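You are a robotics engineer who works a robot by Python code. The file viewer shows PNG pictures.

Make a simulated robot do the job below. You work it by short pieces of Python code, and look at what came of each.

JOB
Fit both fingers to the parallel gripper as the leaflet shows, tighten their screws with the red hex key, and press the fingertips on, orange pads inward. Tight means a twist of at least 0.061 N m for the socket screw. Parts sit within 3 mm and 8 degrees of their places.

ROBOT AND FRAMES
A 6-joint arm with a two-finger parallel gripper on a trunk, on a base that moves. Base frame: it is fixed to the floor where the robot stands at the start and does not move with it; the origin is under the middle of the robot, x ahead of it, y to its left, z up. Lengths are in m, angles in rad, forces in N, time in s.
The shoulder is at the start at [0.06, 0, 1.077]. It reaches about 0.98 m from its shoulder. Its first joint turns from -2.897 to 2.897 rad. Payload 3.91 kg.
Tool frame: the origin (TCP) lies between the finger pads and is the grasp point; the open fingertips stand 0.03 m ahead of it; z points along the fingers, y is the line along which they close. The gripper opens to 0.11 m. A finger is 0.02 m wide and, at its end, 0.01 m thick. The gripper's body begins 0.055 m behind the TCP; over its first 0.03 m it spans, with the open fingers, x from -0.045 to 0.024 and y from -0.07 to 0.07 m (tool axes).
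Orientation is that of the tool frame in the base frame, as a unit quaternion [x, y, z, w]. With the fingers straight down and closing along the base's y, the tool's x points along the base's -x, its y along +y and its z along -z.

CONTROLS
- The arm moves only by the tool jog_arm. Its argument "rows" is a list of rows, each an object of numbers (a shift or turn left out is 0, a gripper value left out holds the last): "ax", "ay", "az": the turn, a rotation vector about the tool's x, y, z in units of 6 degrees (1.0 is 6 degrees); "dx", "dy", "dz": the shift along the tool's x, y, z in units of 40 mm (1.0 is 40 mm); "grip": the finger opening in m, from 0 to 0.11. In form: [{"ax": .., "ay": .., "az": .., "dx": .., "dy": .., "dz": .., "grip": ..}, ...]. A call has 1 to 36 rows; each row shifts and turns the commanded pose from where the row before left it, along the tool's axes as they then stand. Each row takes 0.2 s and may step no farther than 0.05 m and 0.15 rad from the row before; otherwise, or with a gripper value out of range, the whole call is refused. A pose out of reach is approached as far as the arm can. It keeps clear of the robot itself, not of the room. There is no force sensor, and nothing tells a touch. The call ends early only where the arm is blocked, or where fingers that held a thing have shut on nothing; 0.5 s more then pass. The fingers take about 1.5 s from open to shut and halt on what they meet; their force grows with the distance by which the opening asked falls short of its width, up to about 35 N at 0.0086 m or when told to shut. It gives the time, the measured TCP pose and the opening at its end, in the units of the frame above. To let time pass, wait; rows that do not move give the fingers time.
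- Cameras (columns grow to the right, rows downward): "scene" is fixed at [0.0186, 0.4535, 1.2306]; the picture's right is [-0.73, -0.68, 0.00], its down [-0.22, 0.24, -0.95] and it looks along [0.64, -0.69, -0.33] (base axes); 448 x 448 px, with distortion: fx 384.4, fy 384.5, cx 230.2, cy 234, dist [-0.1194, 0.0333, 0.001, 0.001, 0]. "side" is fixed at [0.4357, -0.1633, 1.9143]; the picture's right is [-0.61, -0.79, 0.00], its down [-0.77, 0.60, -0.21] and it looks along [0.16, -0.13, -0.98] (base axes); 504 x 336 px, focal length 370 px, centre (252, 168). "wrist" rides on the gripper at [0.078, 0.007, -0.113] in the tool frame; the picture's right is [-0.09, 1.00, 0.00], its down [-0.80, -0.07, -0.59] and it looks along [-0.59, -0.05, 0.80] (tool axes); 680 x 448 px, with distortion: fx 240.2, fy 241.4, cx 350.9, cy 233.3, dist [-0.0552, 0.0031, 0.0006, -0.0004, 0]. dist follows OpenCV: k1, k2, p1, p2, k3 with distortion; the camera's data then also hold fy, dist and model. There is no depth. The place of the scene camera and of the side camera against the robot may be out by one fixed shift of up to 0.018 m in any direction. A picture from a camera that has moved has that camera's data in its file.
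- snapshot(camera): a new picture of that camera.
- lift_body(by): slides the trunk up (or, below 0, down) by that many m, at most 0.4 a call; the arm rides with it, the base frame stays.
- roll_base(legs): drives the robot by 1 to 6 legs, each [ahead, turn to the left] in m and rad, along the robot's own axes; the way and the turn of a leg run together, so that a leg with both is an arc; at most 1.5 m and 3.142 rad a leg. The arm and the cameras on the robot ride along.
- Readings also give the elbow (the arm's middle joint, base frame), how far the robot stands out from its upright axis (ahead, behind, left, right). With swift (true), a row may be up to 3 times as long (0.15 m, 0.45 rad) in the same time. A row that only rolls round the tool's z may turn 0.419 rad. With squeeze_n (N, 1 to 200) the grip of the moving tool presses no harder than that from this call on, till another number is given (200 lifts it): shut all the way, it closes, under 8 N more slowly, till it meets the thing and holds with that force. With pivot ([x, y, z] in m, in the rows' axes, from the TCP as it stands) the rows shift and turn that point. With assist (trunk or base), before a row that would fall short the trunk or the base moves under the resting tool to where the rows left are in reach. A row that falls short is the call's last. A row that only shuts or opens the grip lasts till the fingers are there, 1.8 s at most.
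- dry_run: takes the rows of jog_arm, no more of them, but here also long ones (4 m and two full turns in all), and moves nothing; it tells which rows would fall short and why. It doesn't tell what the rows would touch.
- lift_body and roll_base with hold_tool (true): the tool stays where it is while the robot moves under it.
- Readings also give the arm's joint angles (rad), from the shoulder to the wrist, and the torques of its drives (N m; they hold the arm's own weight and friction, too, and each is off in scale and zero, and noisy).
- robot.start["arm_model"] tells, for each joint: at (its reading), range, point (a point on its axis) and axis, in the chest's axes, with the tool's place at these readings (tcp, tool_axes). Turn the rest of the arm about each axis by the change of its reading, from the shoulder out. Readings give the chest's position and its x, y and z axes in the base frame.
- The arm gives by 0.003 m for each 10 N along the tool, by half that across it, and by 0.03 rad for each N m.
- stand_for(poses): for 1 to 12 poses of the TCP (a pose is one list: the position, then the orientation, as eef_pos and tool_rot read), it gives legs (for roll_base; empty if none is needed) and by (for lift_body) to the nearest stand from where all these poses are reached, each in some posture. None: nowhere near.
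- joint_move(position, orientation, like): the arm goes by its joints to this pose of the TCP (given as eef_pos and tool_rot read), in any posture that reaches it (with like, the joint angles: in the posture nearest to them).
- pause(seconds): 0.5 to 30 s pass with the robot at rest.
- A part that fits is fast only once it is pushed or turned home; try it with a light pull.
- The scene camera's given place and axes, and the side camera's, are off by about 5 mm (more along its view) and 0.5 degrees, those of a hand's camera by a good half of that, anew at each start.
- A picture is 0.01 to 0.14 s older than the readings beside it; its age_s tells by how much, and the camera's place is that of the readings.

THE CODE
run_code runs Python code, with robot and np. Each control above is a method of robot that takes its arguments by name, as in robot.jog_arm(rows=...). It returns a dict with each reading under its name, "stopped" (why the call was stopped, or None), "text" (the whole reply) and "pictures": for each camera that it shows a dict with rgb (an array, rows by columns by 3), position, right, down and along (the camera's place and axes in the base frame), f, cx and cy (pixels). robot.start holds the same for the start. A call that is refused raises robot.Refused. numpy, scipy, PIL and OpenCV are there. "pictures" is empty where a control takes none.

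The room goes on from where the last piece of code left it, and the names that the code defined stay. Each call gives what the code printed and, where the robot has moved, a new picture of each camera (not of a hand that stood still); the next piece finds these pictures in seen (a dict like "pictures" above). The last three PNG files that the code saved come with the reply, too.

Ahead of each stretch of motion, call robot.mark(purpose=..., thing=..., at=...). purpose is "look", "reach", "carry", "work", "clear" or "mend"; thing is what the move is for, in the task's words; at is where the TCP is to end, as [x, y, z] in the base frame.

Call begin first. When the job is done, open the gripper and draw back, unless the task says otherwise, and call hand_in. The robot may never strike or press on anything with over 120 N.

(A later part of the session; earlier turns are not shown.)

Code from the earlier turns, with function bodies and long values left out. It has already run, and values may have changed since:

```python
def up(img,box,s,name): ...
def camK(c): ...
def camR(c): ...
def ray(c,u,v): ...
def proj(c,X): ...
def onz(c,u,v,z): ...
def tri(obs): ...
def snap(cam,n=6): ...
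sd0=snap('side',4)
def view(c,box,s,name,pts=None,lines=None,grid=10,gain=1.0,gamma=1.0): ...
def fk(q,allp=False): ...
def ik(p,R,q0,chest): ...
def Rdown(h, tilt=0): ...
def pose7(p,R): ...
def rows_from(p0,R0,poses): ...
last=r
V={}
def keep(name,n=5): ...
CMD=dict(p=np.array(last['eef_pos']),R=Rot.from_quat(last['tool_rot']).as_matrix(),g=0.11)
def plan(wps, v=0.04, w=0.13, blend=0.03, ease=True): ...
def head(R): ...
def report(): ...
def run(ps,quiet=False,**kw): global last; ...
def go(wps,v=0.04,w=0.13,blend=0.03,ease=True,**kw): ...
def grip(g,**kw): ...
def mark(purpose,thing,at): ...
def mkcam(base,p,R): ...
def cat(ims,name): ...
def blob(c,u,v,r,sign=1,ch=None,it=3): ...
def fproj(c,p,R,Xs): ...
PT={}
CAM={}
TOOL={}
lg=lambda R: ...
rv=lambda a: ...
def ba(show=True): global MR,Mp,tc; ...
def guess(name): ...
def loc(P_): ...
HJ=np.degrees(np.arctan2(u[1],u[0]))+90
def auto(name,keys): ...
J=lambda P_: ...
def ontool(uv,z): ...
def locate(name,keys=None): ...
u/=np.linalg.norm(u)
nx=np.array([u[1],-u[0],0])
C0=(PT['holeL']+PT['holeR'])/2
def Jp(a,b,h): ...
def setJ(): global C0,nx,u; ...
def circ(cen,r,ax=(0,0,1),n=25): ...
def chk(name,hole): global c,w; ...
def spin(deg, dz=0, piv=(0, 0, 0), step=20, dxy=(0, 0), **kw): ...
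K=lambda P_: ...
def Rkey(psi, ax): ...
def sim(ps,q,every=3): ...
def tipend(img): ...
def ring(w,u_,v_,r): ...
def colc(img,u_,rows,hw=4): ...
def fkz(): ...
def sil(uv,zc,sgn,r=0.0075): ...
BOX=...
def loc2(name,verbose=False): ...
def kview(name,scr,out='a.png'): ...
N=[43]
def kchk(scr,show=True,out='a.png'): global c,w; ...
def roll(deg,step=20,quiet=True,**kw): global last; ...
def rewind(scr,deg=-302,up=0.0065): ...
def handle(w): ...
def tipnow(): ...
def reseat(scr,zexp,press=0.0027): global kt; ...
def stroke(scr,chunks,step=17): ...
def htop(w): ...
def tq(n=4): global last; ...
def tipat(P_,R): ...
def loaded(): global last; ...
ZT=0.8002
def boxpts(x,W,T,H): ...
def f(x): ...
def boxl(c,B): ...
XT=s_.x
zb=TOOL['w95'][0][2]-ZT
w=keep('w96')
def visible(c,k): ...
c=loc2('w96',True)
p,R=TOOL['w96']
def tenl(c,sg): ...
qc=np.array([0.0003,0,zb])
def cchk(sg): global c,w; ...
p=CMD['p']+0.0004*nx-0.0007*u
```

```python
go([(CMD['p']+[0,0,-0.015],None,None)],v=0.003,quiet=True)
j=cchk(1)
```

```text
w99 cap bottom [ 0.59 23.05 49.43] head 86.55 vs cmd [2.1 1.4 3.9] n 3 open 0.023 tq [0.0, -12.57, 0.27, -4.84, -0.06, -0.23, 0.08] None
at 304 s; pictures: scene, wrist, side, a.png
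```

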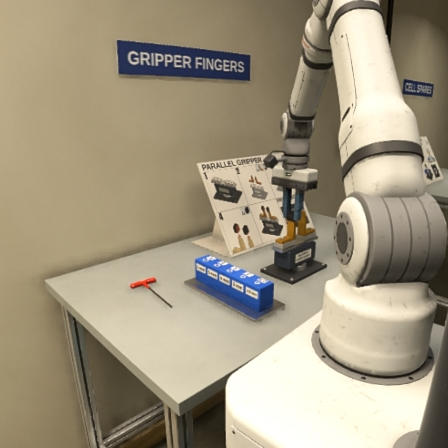

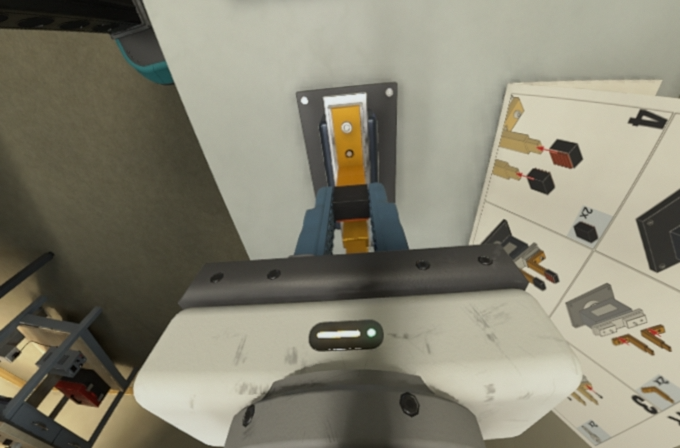

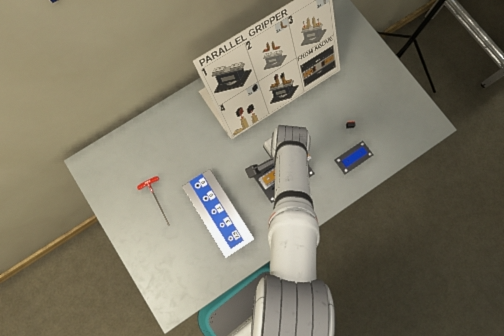

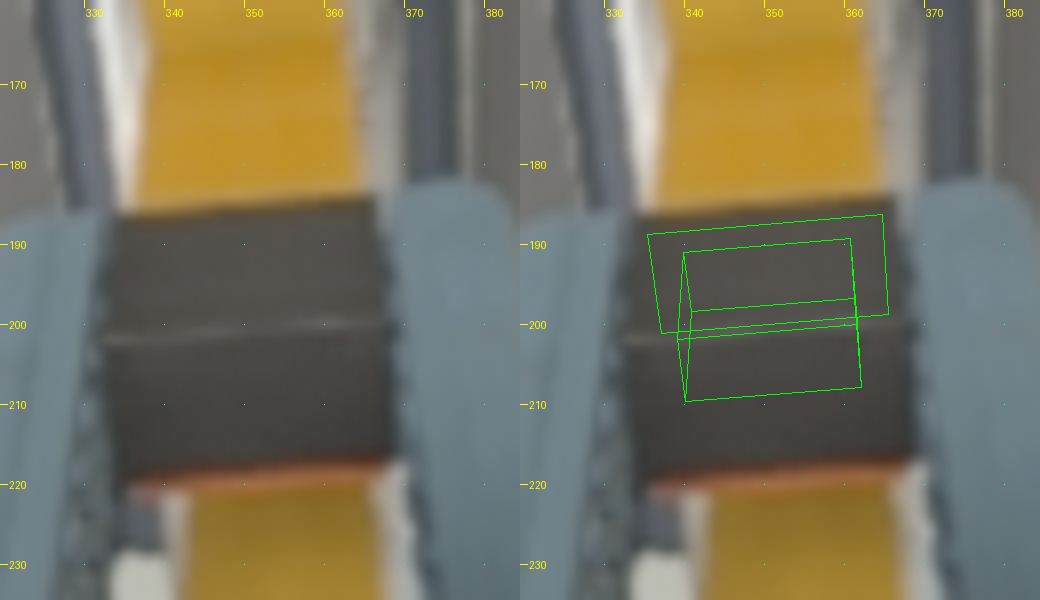

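```python
pn=CMD['p']+[0,0,0.0035]
go([(CMD['p']+[0,0,-0.0045],None,None)],v=0.002,quiet=True)
j1=cchk(1)
go([(pn+[0,0,0.0016+(j1[2]-j[2])*1e-3],None,None)],v=0.003,quiet=True)
j2=cchk(1)
```

```text
w100 cap bottom [ 0.58 23.   49.25] head 86.52 vs cmd [2.  1.4 8.2] n 3 open 0.023 tq [0.01, -9.37, -0.29, -2.23, 0.0, -0.22, 0.06] None
w101 cap bottom [ 0.51 23.17 49.94] head 86.51 vs cmd [ 2.1  1.6 -0.5] n 3 open 0.023 tq [-1.98, -19.94, 0.17, -7.78, 0.43, 0.08, 0.06] None
at 306 s; pictures: scene, wrist, side, a.png
```

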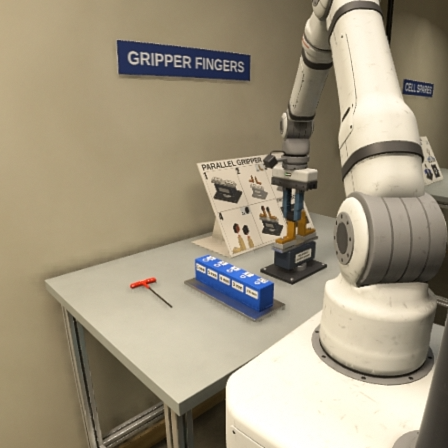

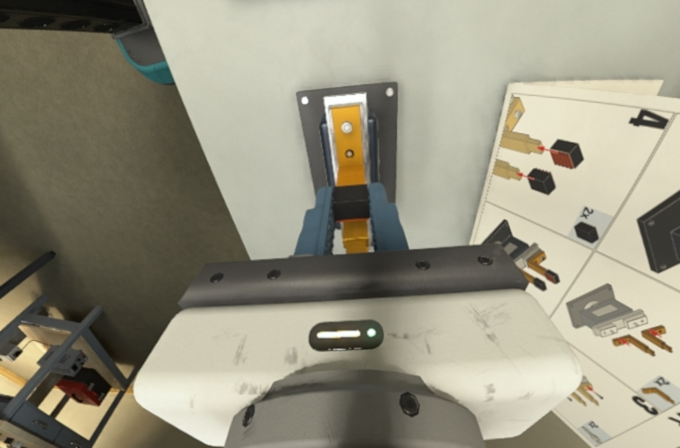

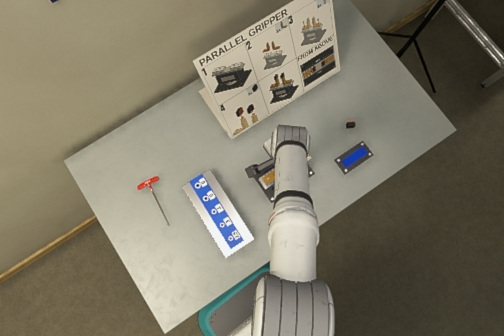

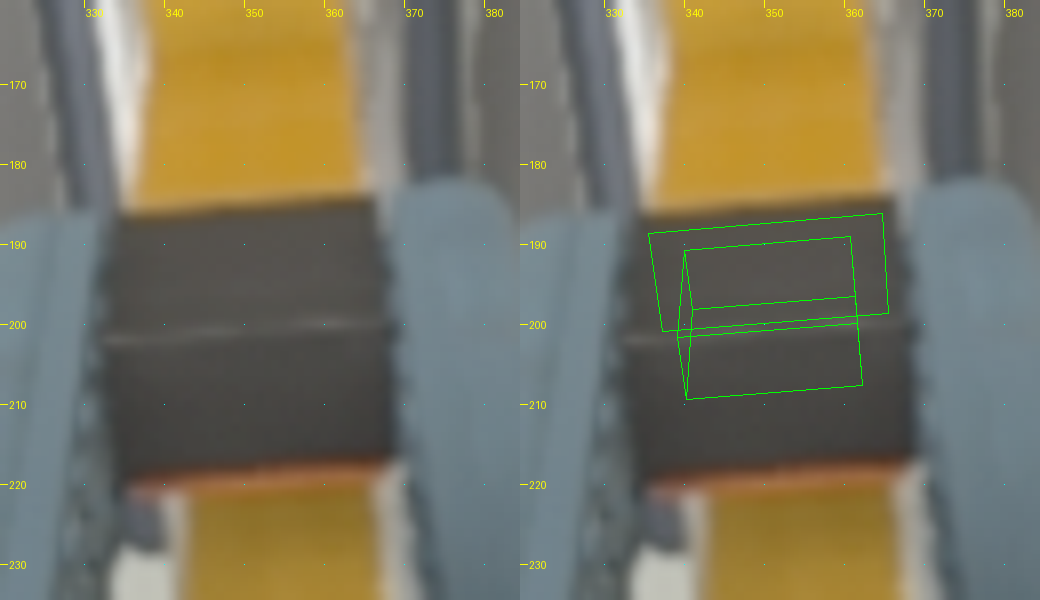

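```python
go([(CMD['p']+[0,0,0.0013],None,None)],v=0.003,quiet=True)
j3=cchk(1)
for k in('w98','w99','w100','w101','w102'):
    v=V[k];print(k,v['obs'],blob(v,346.5,128,7,1,2),v['rd']['eef_pos'][2],v['position'][2],v['rd']['joint angles'])
```

```text
w102 cap bottom [ 0.48 23.13 49.94] head 86.52 vs cmd [ 2.1  1.5 -1.8] n 3 open 0.023 tq [0.3, -21.08, -0.08, -8.69, 0.11, 0.17, -0.03] None
w98 {'plate_FL': (305.63, 98.8), 'plate_BL': (387.51, 90.62), 'pinL_': (348.92, 148.99)} (346.36, 123.59) 0.9924 1.1052 [0.752, 0.456, 0.0, 1.855, 0.003, 0.831, 0.878]
w99 {'plate_FL': (303.96, 100.11), 'plate_BL': (388.86, 91.74), 'pinL_': (348.78, 153.34)} (346.15, 127.01) 0.9801 1.0933 [0.752, 0.475, 0.0, 1.862, 0.003, 0.805, 0.876]
w100 {'plate_FL': (303.76, 100.04), 'plate_BL': (388.69, 91.45), 'pinL_': (348.8, 153.3)} (346.13, 126.98) 0.9801 1.0931 [0.752, 0.476, 0.0, 1.862, 0.003, 0.803, 0.878]
w101 {'plate_FL': (304.34, 100.07), 'plate_BL': (389.33, 91.61), 'pinL_': (348.93, 153.35)} (346.15, 127.07) 0.9801 1.0944 [0.75, 0.473, 0.0, 1.862, 0.0, 0.806, 0.881]
w102 {'plate_FL': (304.36, 100.08), 'plate_BL': (389.33, 91.62), 'pinL_': (348.94, 153.34)} (346.09, 127.01) 0.9801 1.0945 [0.752, 0.473, 0.0, 1.862, 0.002, 0.806, 0.88]
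at 306 s; pictures: scene, wrist, side, a.png
```

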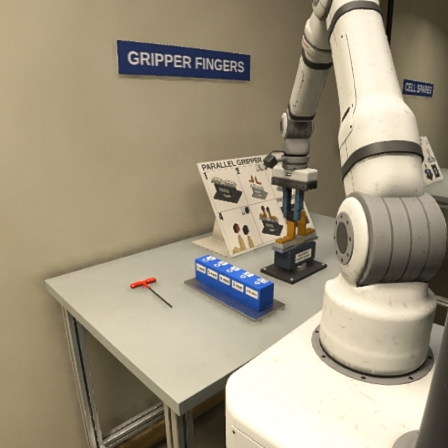

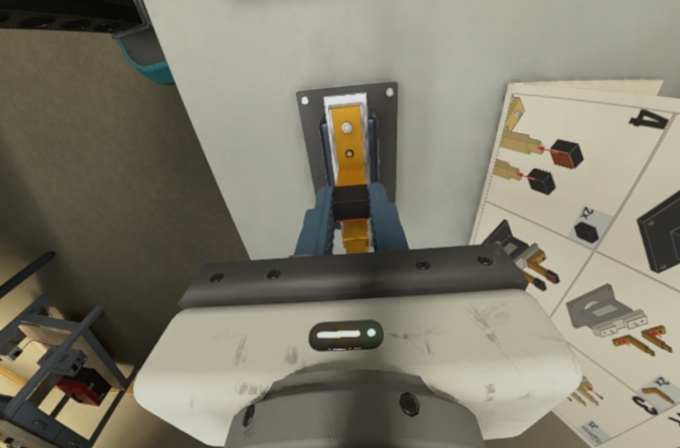

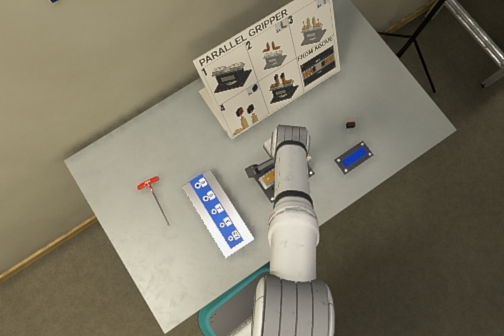

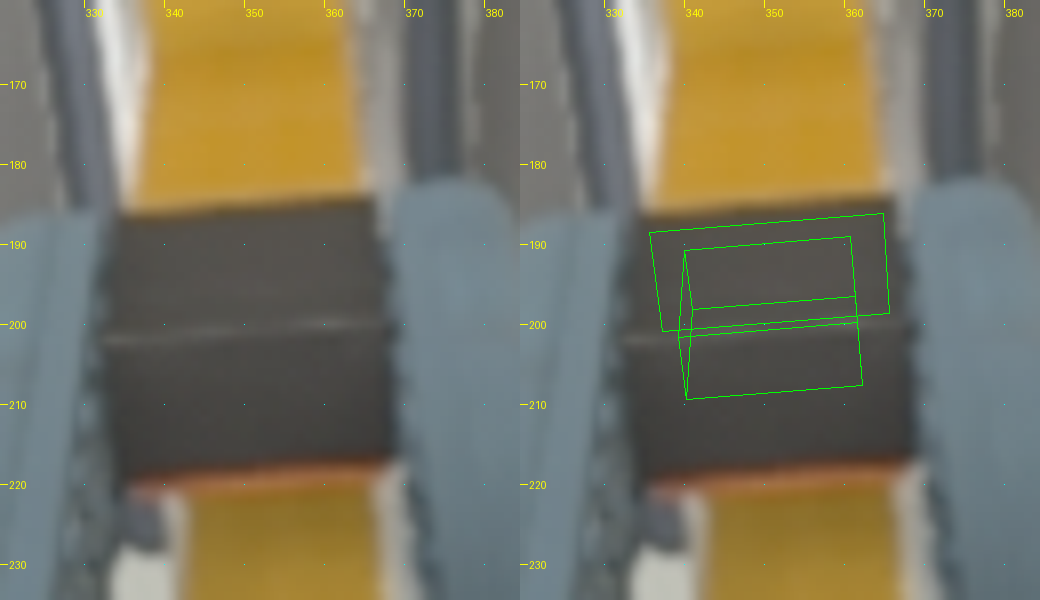

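```python
mark('clear','fingertip',CMD['p']+[0,0,.04])
run([(CMD['p']+[0,0,-0.002],CMD['R'],None),(CMD['p']+[0,0,-0.002],CMD['R'],0.04)],quiet=True)
h2_=np.degrees(XT[5])+180;g2=np.array([XT[3],XT[4],0.835]);OFF=np.array([.0018,.0013,-.0005])
mark('reach','fingertip',g2)
ps=plan([(CMD['p']+[0,0,0.05],None,None),((0.548,-0.47,1.02),Rdown(115),None),(g2-OFF+[0,0.005,0.085],Rdown(h2_),None),(g2-OFF+[0,0,0.026],None,None)],v=0.03,w=0.12,blend=0.02)
r=robot.dry_run(rows=rows_from(CMD['p'],CMD['R'],ps));print(r['text']);assert 'every row' in r['text']
run(ps)
w=keep('t2');c=guess('t2');B2=boxpts(XT[3:6],*XT[6:])
cat([view(w,(320,155,380,215),10,'a.png',gamma=.6),view(w,(320,155,380,215),10,'a.png',lines=boxl(c,B2),gamma=.6)],'a.png')
s=snap('scene');view(s,(265,195,325,255),12,'b.png')
print(TOOL['t2'][0]-g2)
```

```text
every row is in reach
t 310.6 stop None pos [ 0.5444 -0.6333  0.861 ] err mm [ 0.7 -0.5 -0.5] rot err deg [ 0.25  0.05 -0.14] open 0.0399
   q [1.052, 1.161, 0.0, 0.885, 0.003, 1.101, -0.485] tq [-0.03, -28.52, 0.27, -8.93, 0.02, 0.1, 0.1] chest [0.1254, 0.0006, 1.0764]
t2 pose [ 0.5443 -0.6322  0.8608] vs cmd [ 0.6  0.6 -0.7] [ 0.36  0.06 -0.11] spread [[-0.6, 0.1, -0.0], [0.1, -1.1, 0.2], [0.5, 1.0, -0.1]]
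[-0.0012 -0.0007  0.0258]
at 311 s; pictures: scene, wrist, side, a.png, b.png
```

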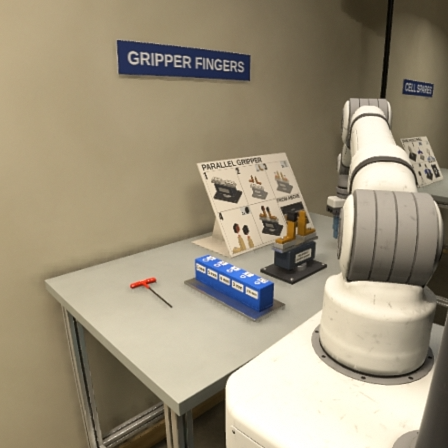

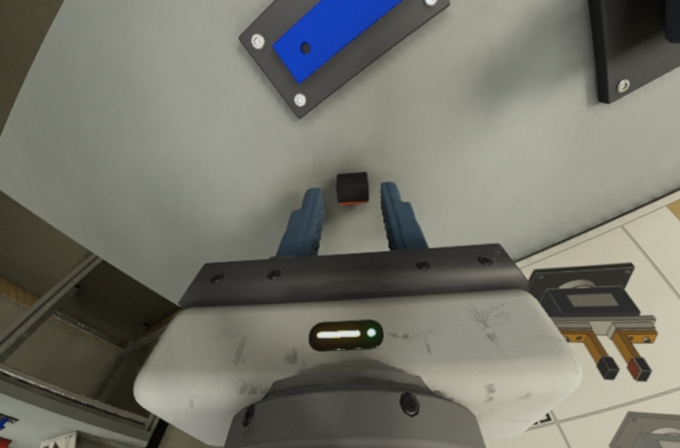

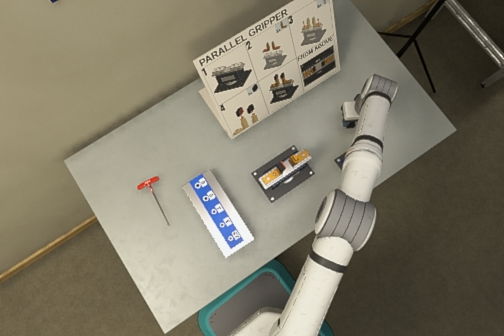

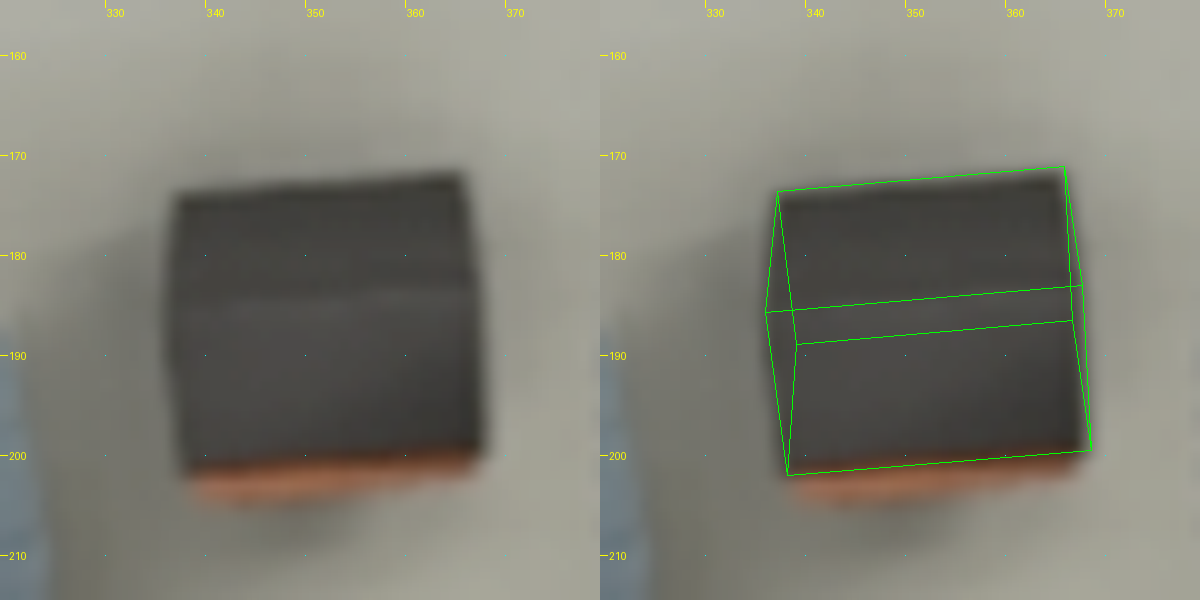

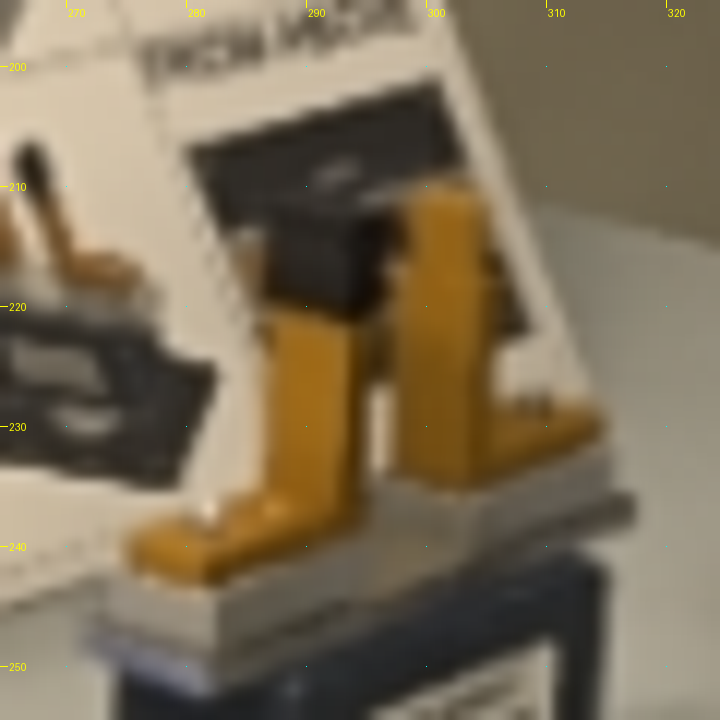

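```python
p=CMD['p']+[0.0010,0.0005,-0.0258]
go([(p,Rdown(h2_-0.6),0.035)],v=0.01,quiet=True)
grip(0.0);assert 0.019<last['opening']<0.025
w=keep('t3');c=guess('t3');zb=TOOL['t3'][0][2]-ZT;print('bottom at tool z',zb)
RRr=Rdown(HJ+90);tT=Jp(0.5,-22.8,65.3)+[0,0,zb];OFF=np.array([.0019,.0014,0.0])
mark('carry','fingertip',tT-[0,0,.016])
ps=plan([(p+[0,0,0.05],None,None),(p+[0,0.04,0.16],Rdown(185),None),(tT-OFF+[0,-0.01,0.035],RRr,None),(tT-OFF+[0,0,0.022],None,None),(tT-OFF+[0,0,0.013],None,None)],v=0.03,w=0.14,blend=0.02)
r=robot.dry_run(rows=rows_from(CMD['p'],CMD['R'],ps));print(r['text']);assert 'every row' in r['text']
run(ps)
qc=np.array([0.0,0,zb]);j=cchk(-1)
def capedges(w):
    g=w['rgb'].astype(float)[178:194,345:356,0].mean(1);a,b=g[1:3].mean(),g[-3:].mean();i=np.argmax(-np.diff(g));d_=np.clip(-np.diff(g),0,None)[i-1:i+2];v1=178+i+.5+(d_[2]-d_[0])/d_.sum()
    g=w['rgb'].astype(float)[210:228,345:356].mean(1);r_=g[:,0]-g[:,2];i=np.argmax(np.diff(r_[:12]));return round(v1,2),np.round(r_)
print(capedges(V['w95']),capedges(V['t3']),capedges(w),sep='\n')
cat([view(V['w95'],(320,160,385,235),8,'b.png',gamma=.6),view(V['t3'],(320,160,385,235),8,'b.png',gamma=.6)],'b.png')
```

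```text
t 312.7 stop None pos [ 0.5484 -0.6313  0.8343] err mm [ 3.7  1.  -1.4] rot err deg [ 0.25  0.04 -0.01] open 0.0228
   q [1.049, 1.203, 0.0, 0.871, 0.002, 1.073, -0.473] tq [0.36, -29.35, 0.2, -8.38, 0.01, 0.01, 0.02] chest [0.1255, 0.0005, 1.0764]
t3 pose [ 0.5479 -0.6313  0.8352] vs cmd [ 3.2  1.  -0.5] [0.36 0.07 0.05] spread [[0.3, -0.2, 1.2], [0.5, 0.0, -0.9], [-0.8, 0.2, -0.3]]
bottom at tool z 0.035000201122279195
every row is in reach
t 317.4 stop None pos [ 0.5533 -0.3908  1.0097] err mm [2.2 3.6 0.1] rot err deg [-0.   -0.16  0.11] open 0.0228
   q [0.817, 0.492, 0.0, 1.737, 0.002, 0.909, -2.332] tq [-0.26, -19.22, 0.3, -8.65, 0.03, 0.08, 0.08] chest [0.1255, 0.0005, 1.0764]
w103 cap bottom [  0.53 -22.49  77.9 ] head -93.27 vs cmd [ 1.9  1.7 -0.4] n 3 open 0.0228 tq [-0.26, -19.22, 0.3, -8.65, 0.03, 0.08, 0.08] None
(np.float64(184.75), array([ 4.,  3.,  4.,  4.,  4.,  4.,  4., 10., 20., 33., 37., 30., 21., 15., 14., 14., 14., 14.]))
(np.float64(183.8), array([ 2.,  3.,  3.,  2.,  2.,  3.,  7., 19., 36., 47., 41., 26., 16., 12., 12., 12., 12., 14.]))
(np.float64(181.51), array([ 8.,  8.,  8.,  8.,  8.,  9., 13., 28., 50., 69., 72., 63., 54., 50., 50., 51., 53., 59.]))
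at 317 s; pictures: scene, wrist, side, a.png, b.png
```

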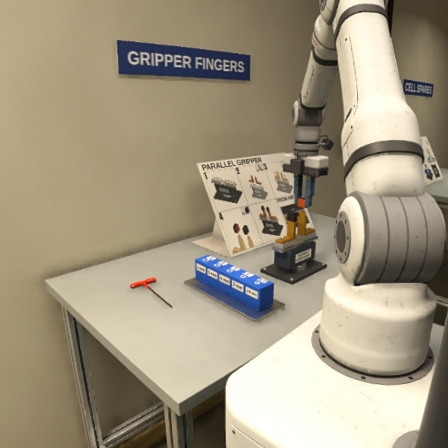

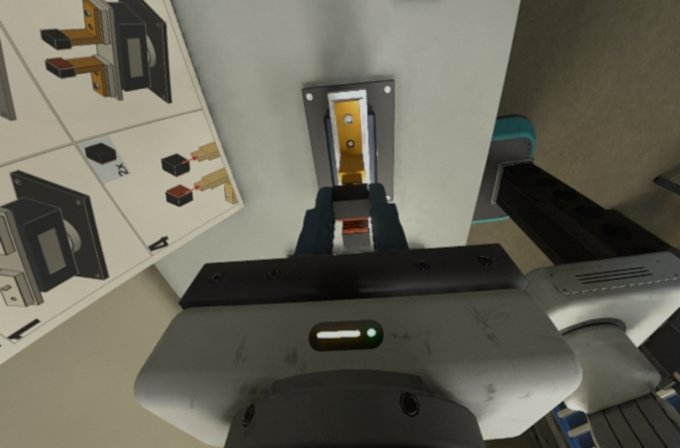

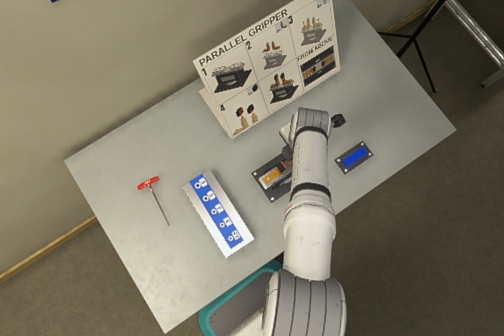

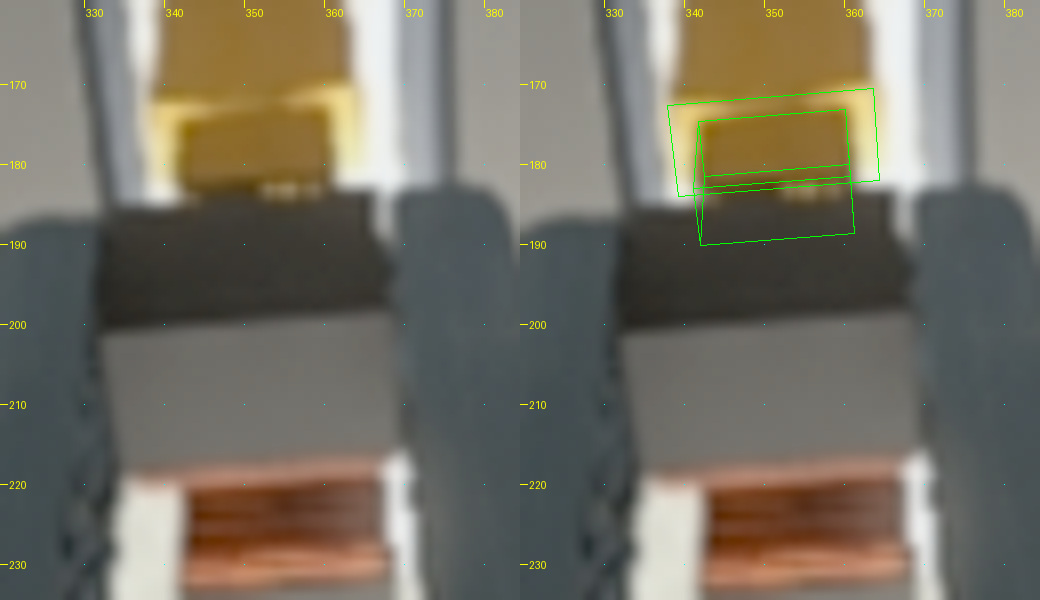

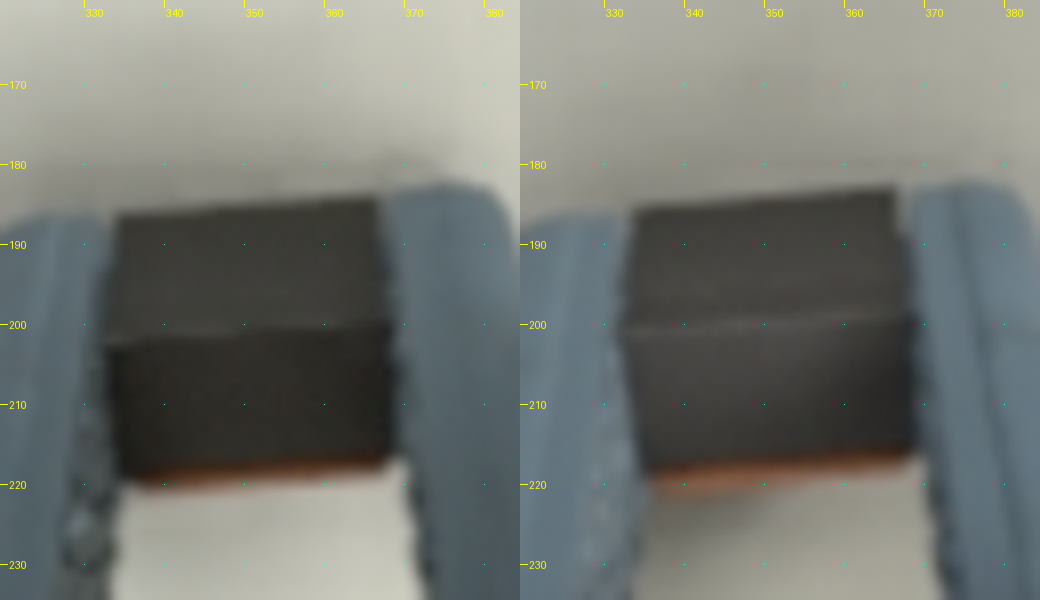

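```python
qc=np.array([0.00105,-0.0001,zb])
go([(CMD['p']-0.0002*nx+0.0004*u+[0,0,-0.0105],None,None)],v=0.005,quiet=True)
j=cchk(-1)
ex,ey=0.3-j[0],-23.0-j[1];print(ex,ey);assert max(abs(ex),abs(ey))<1.5
mark('work','fingertip',Jp(0,-23,49)+[0,0,zb])
p=CMD['p']+0.8e-3*(ex*nx+ey*u)
go([(p+[0,0,-0.001],None,None),(p+[0,0,-0.006],None,None)],v=0.002,blend=0,quiet=True)
j=cchk(-1)
```

```text
w104 cap bottom [  1.01 -23.2   67.43] head -93.25 vs cmd [ 2.5  1.7 -0.4] n 3 open 0.0228 tq [0.11, -19.37, 0.31, -7.82, 0.06, -0.16, 0.02] None
-0.71 0.1999999999999993
w105 cap bottom [  0.05 -22.76  61.97] head -93.26 vs cmd [2.1 2.  0.2] n 3 open 0.0228 tq [-0.21, -19.31, 0.27, -7.82, 0.22, -0.25, 0.02] None
at 320 s; pictures: scene, wrist, side, a.png
```

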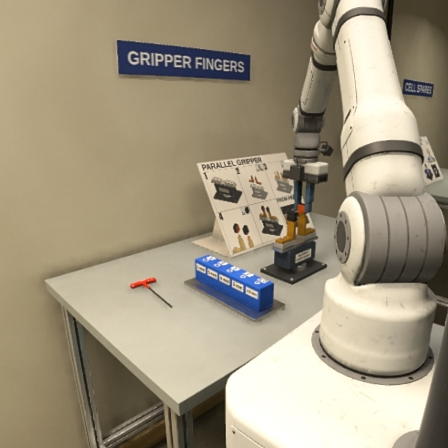

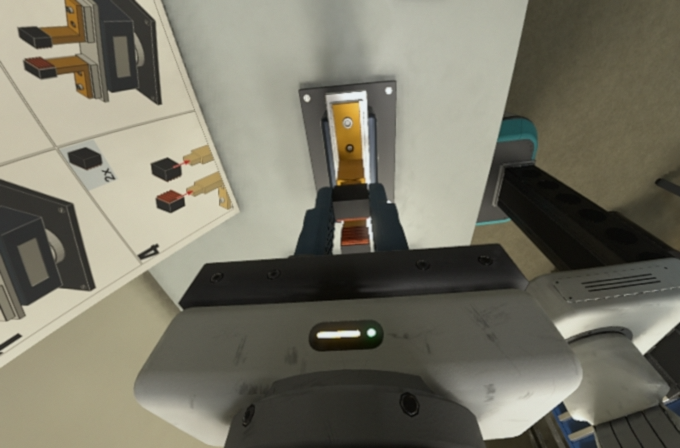

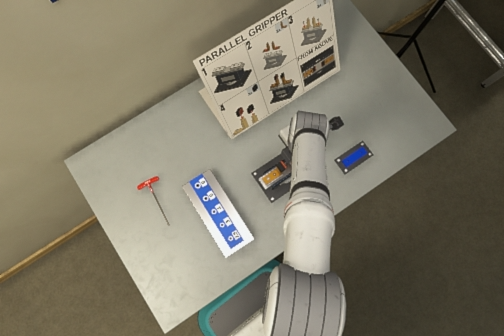

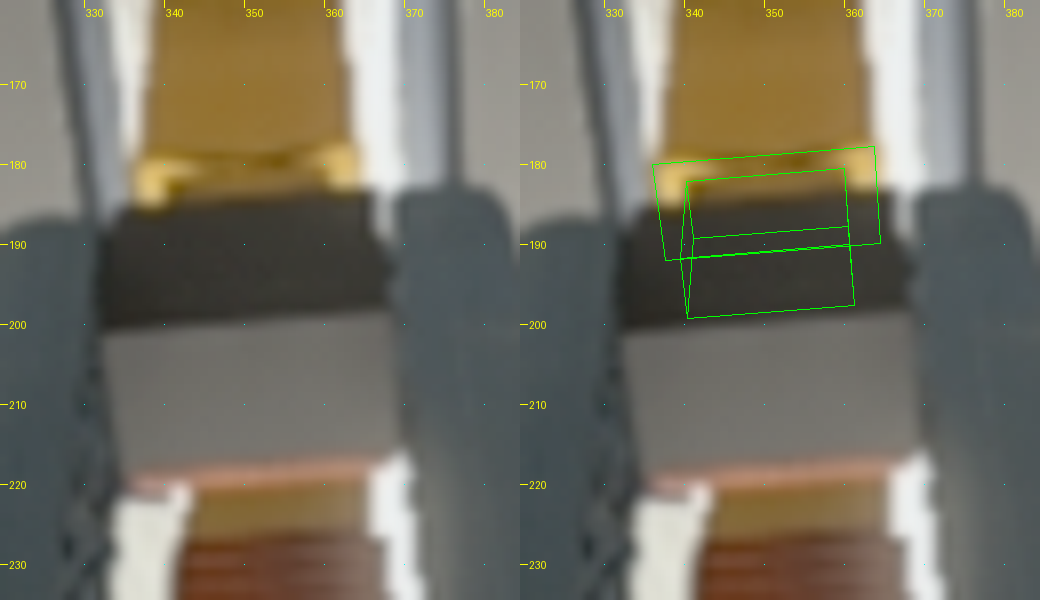

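```python
pn=CMD['p']+[0,0,-0.0125]
go([(pn+[0,0,-0.0075],None,None)],v=0.003,quiet=True)
j1=cchk(-1);assert j1[2]<50.5
go([(pn+[0,0,0.0023],None,None)],v=0.003,quiet=True)
j2=cchk(-1)
for k in('w106','w107'): print(V[k]['obs'])
```

```text
w106 cap bottom [  0.19 -22.78  48.65] head -93.28 vs cmd [2.2 2.  6.9] n 3 open 0.0228 tq [0.04, -11.42, 0.27, -4.69, -0.05, -1.0, 0.06] None
w107 cap bottom [  0.11 -22.9   49.27] head -93.24 vs cmd [ 2.1  1.7 -2.3] n 3 open 0.0228 tq [1.61, -22.16, 0.18, -8.81, -0.29, 0.1, -0.01] None
{'plate_FR': (389.99, 91.28), 'plate_BR': (304.75, 99.3), 'pinR_': (349.43, 152.5)}
{'plate_FR': (389.95, 90.99), 'plate_BR': (304.61, 98.9), 'pinR_': (349.35, 152.28)}
at 323 s; pictures: scene, wrist, side, a.png
```

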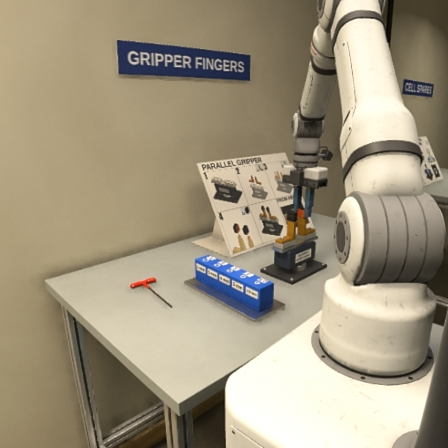

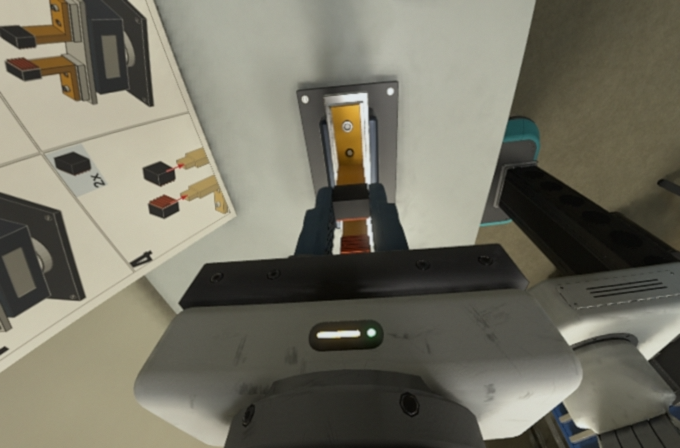

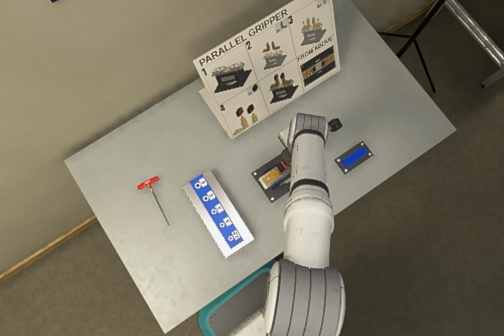

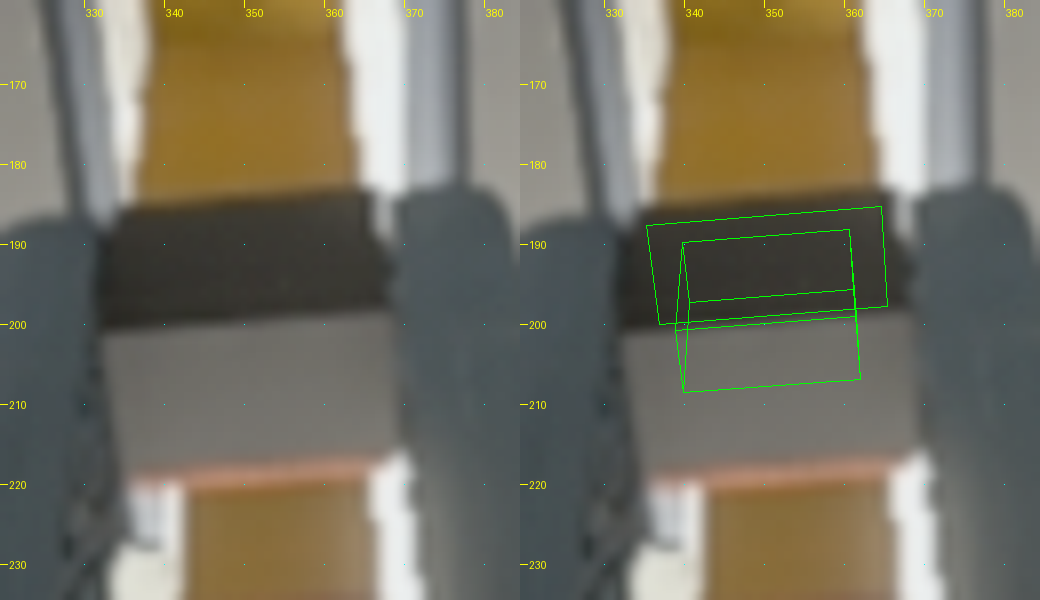

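```python
end=np.array([0.47,-0.46,1.12])
mark('clear','fingertip',end)
run([(pn,CMD['R'],None),(pn,CMD['R'],0.045)],quiet=True)
go([(pn+[0,0,0.07],None,0.07),(end,None,0.11)],v=0.025)
w=keep('end');c=guess('end');uv=proj(c,Jp(0,0,30))[0];print(uv)
view(w,(uv[0]-70,uv[1]-70,uv[0]+70,uv[1]+60),7,'a.png',grid=0)
s=snap('scene',8);sd1=snap('side',8)
cat([view(s,(255,195,335,290),9,'b.png',grid=0),view(sd1,(240,130,325,210),9,'b.png',grid=0)],'b.png')
cat([view(sd0,(60,0,400,310),2.2,'c.png',grid=0),view(sd1,(60,0,400,310),2.2,'c.png',grid=0)],'c.png')
```

```text
t 326.2 stop None pos [ 0.4713 -0.4579  1.1209] err mm [1.3 2.1 0.9] rot err deg [-0.25 -0.07  0.11] open 0.1096
   q [1.009, 0.382, 0.0, 1.587, -0.002, 1.169, -2.524] tq [-0.15, -18.69, 0.15, -8.92, -0.04, -0.12, 0.08] chest [0.1237, 0.001, 1.0764]
end pose [ 0.4715 -0.4586  1.1208] vs cmd [1.5 1.4 0.8] [-0.32 -0.05  0.17] spread [[0.1, -1.2, 0.6], [-0.2, 0.7, 0.1], [0.1, 0.6, -0.7]]
[305.283  204.9508]
at 326 s; pictures: scene, wrist, side, a.png, b.png, c.png
```

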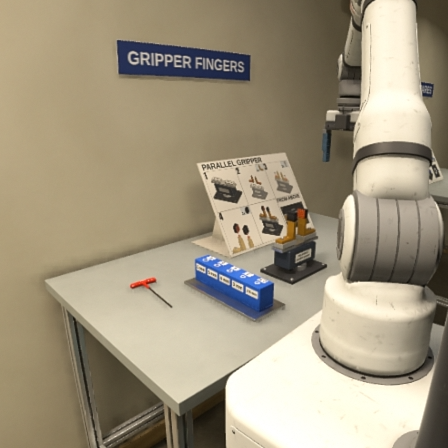

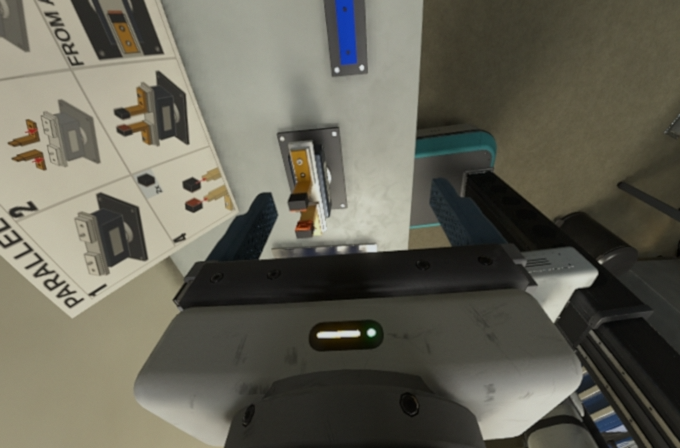

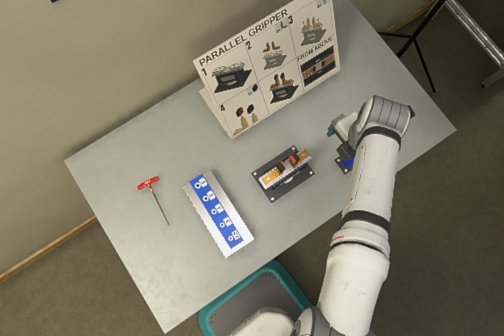

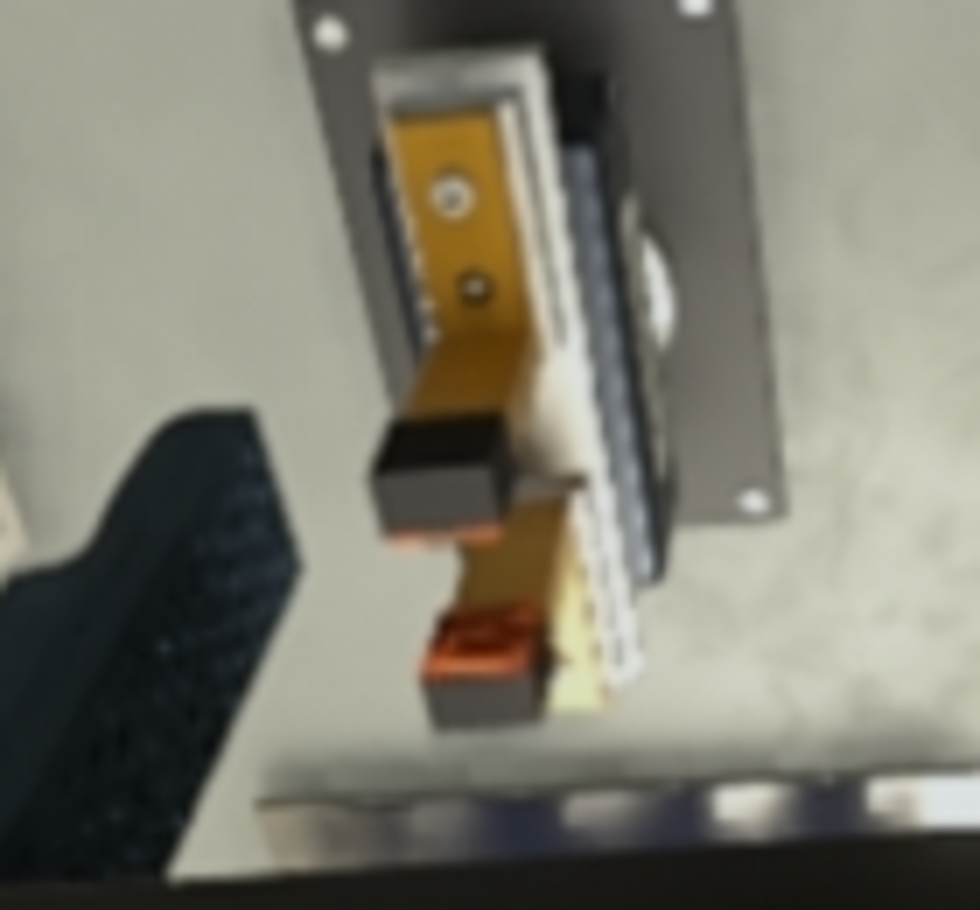

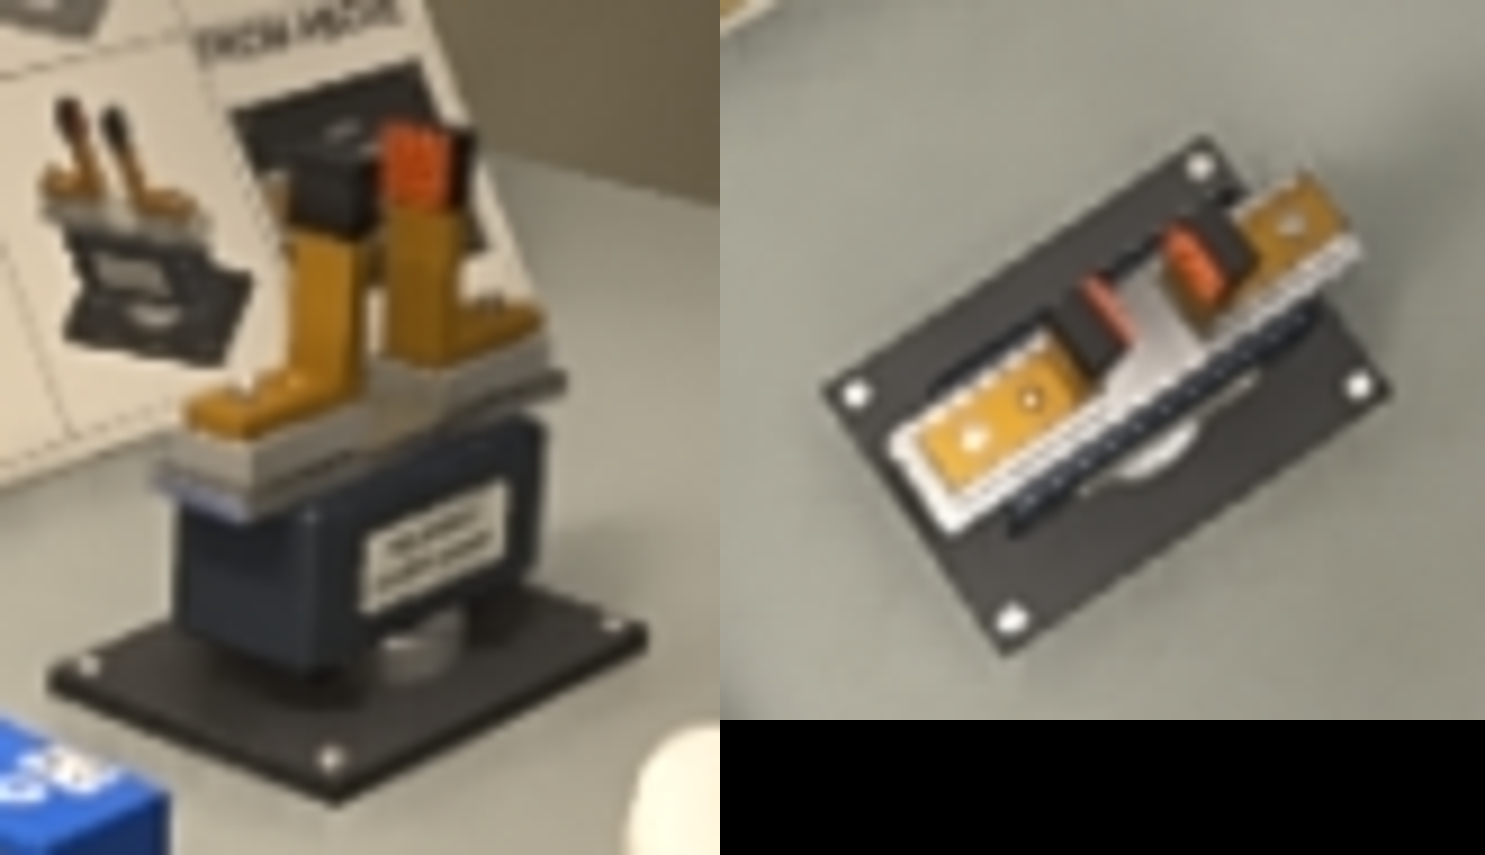

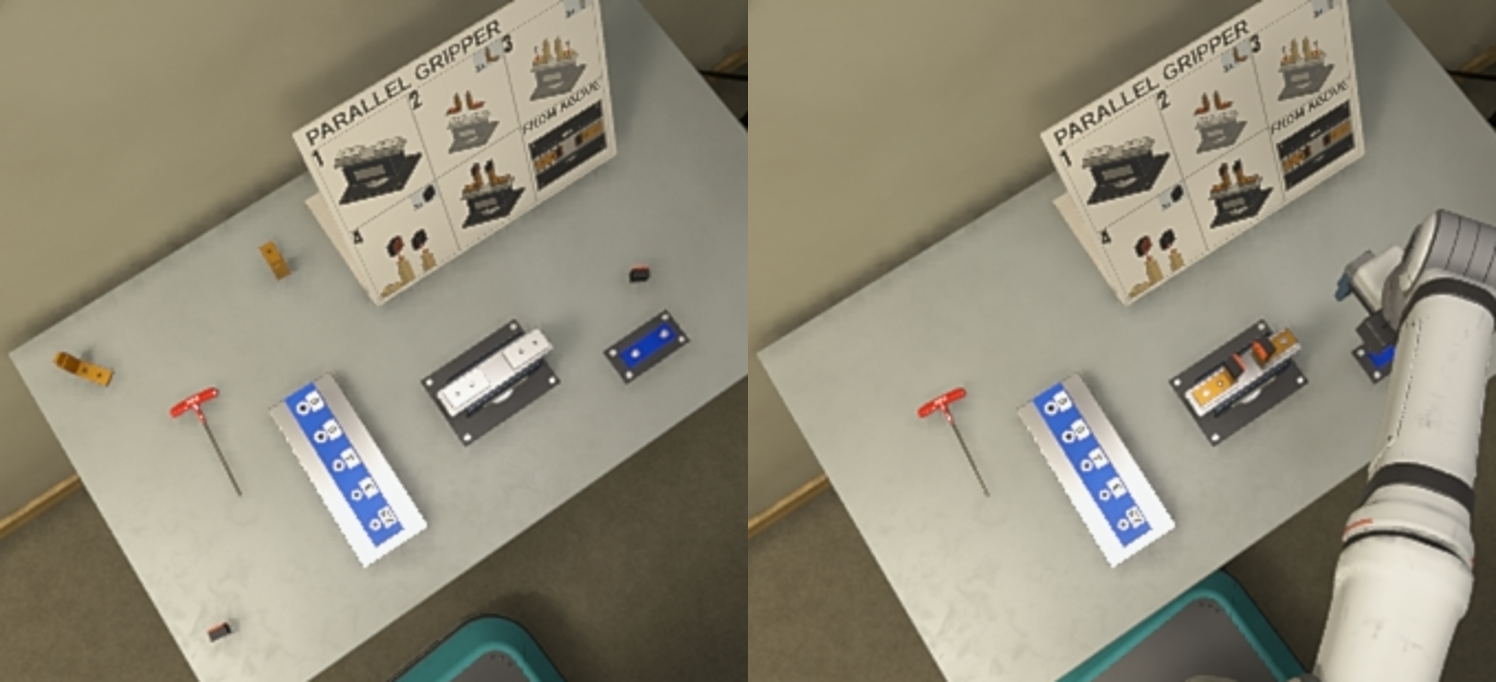

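Request:
hand_in()

```text
Handed in.
```

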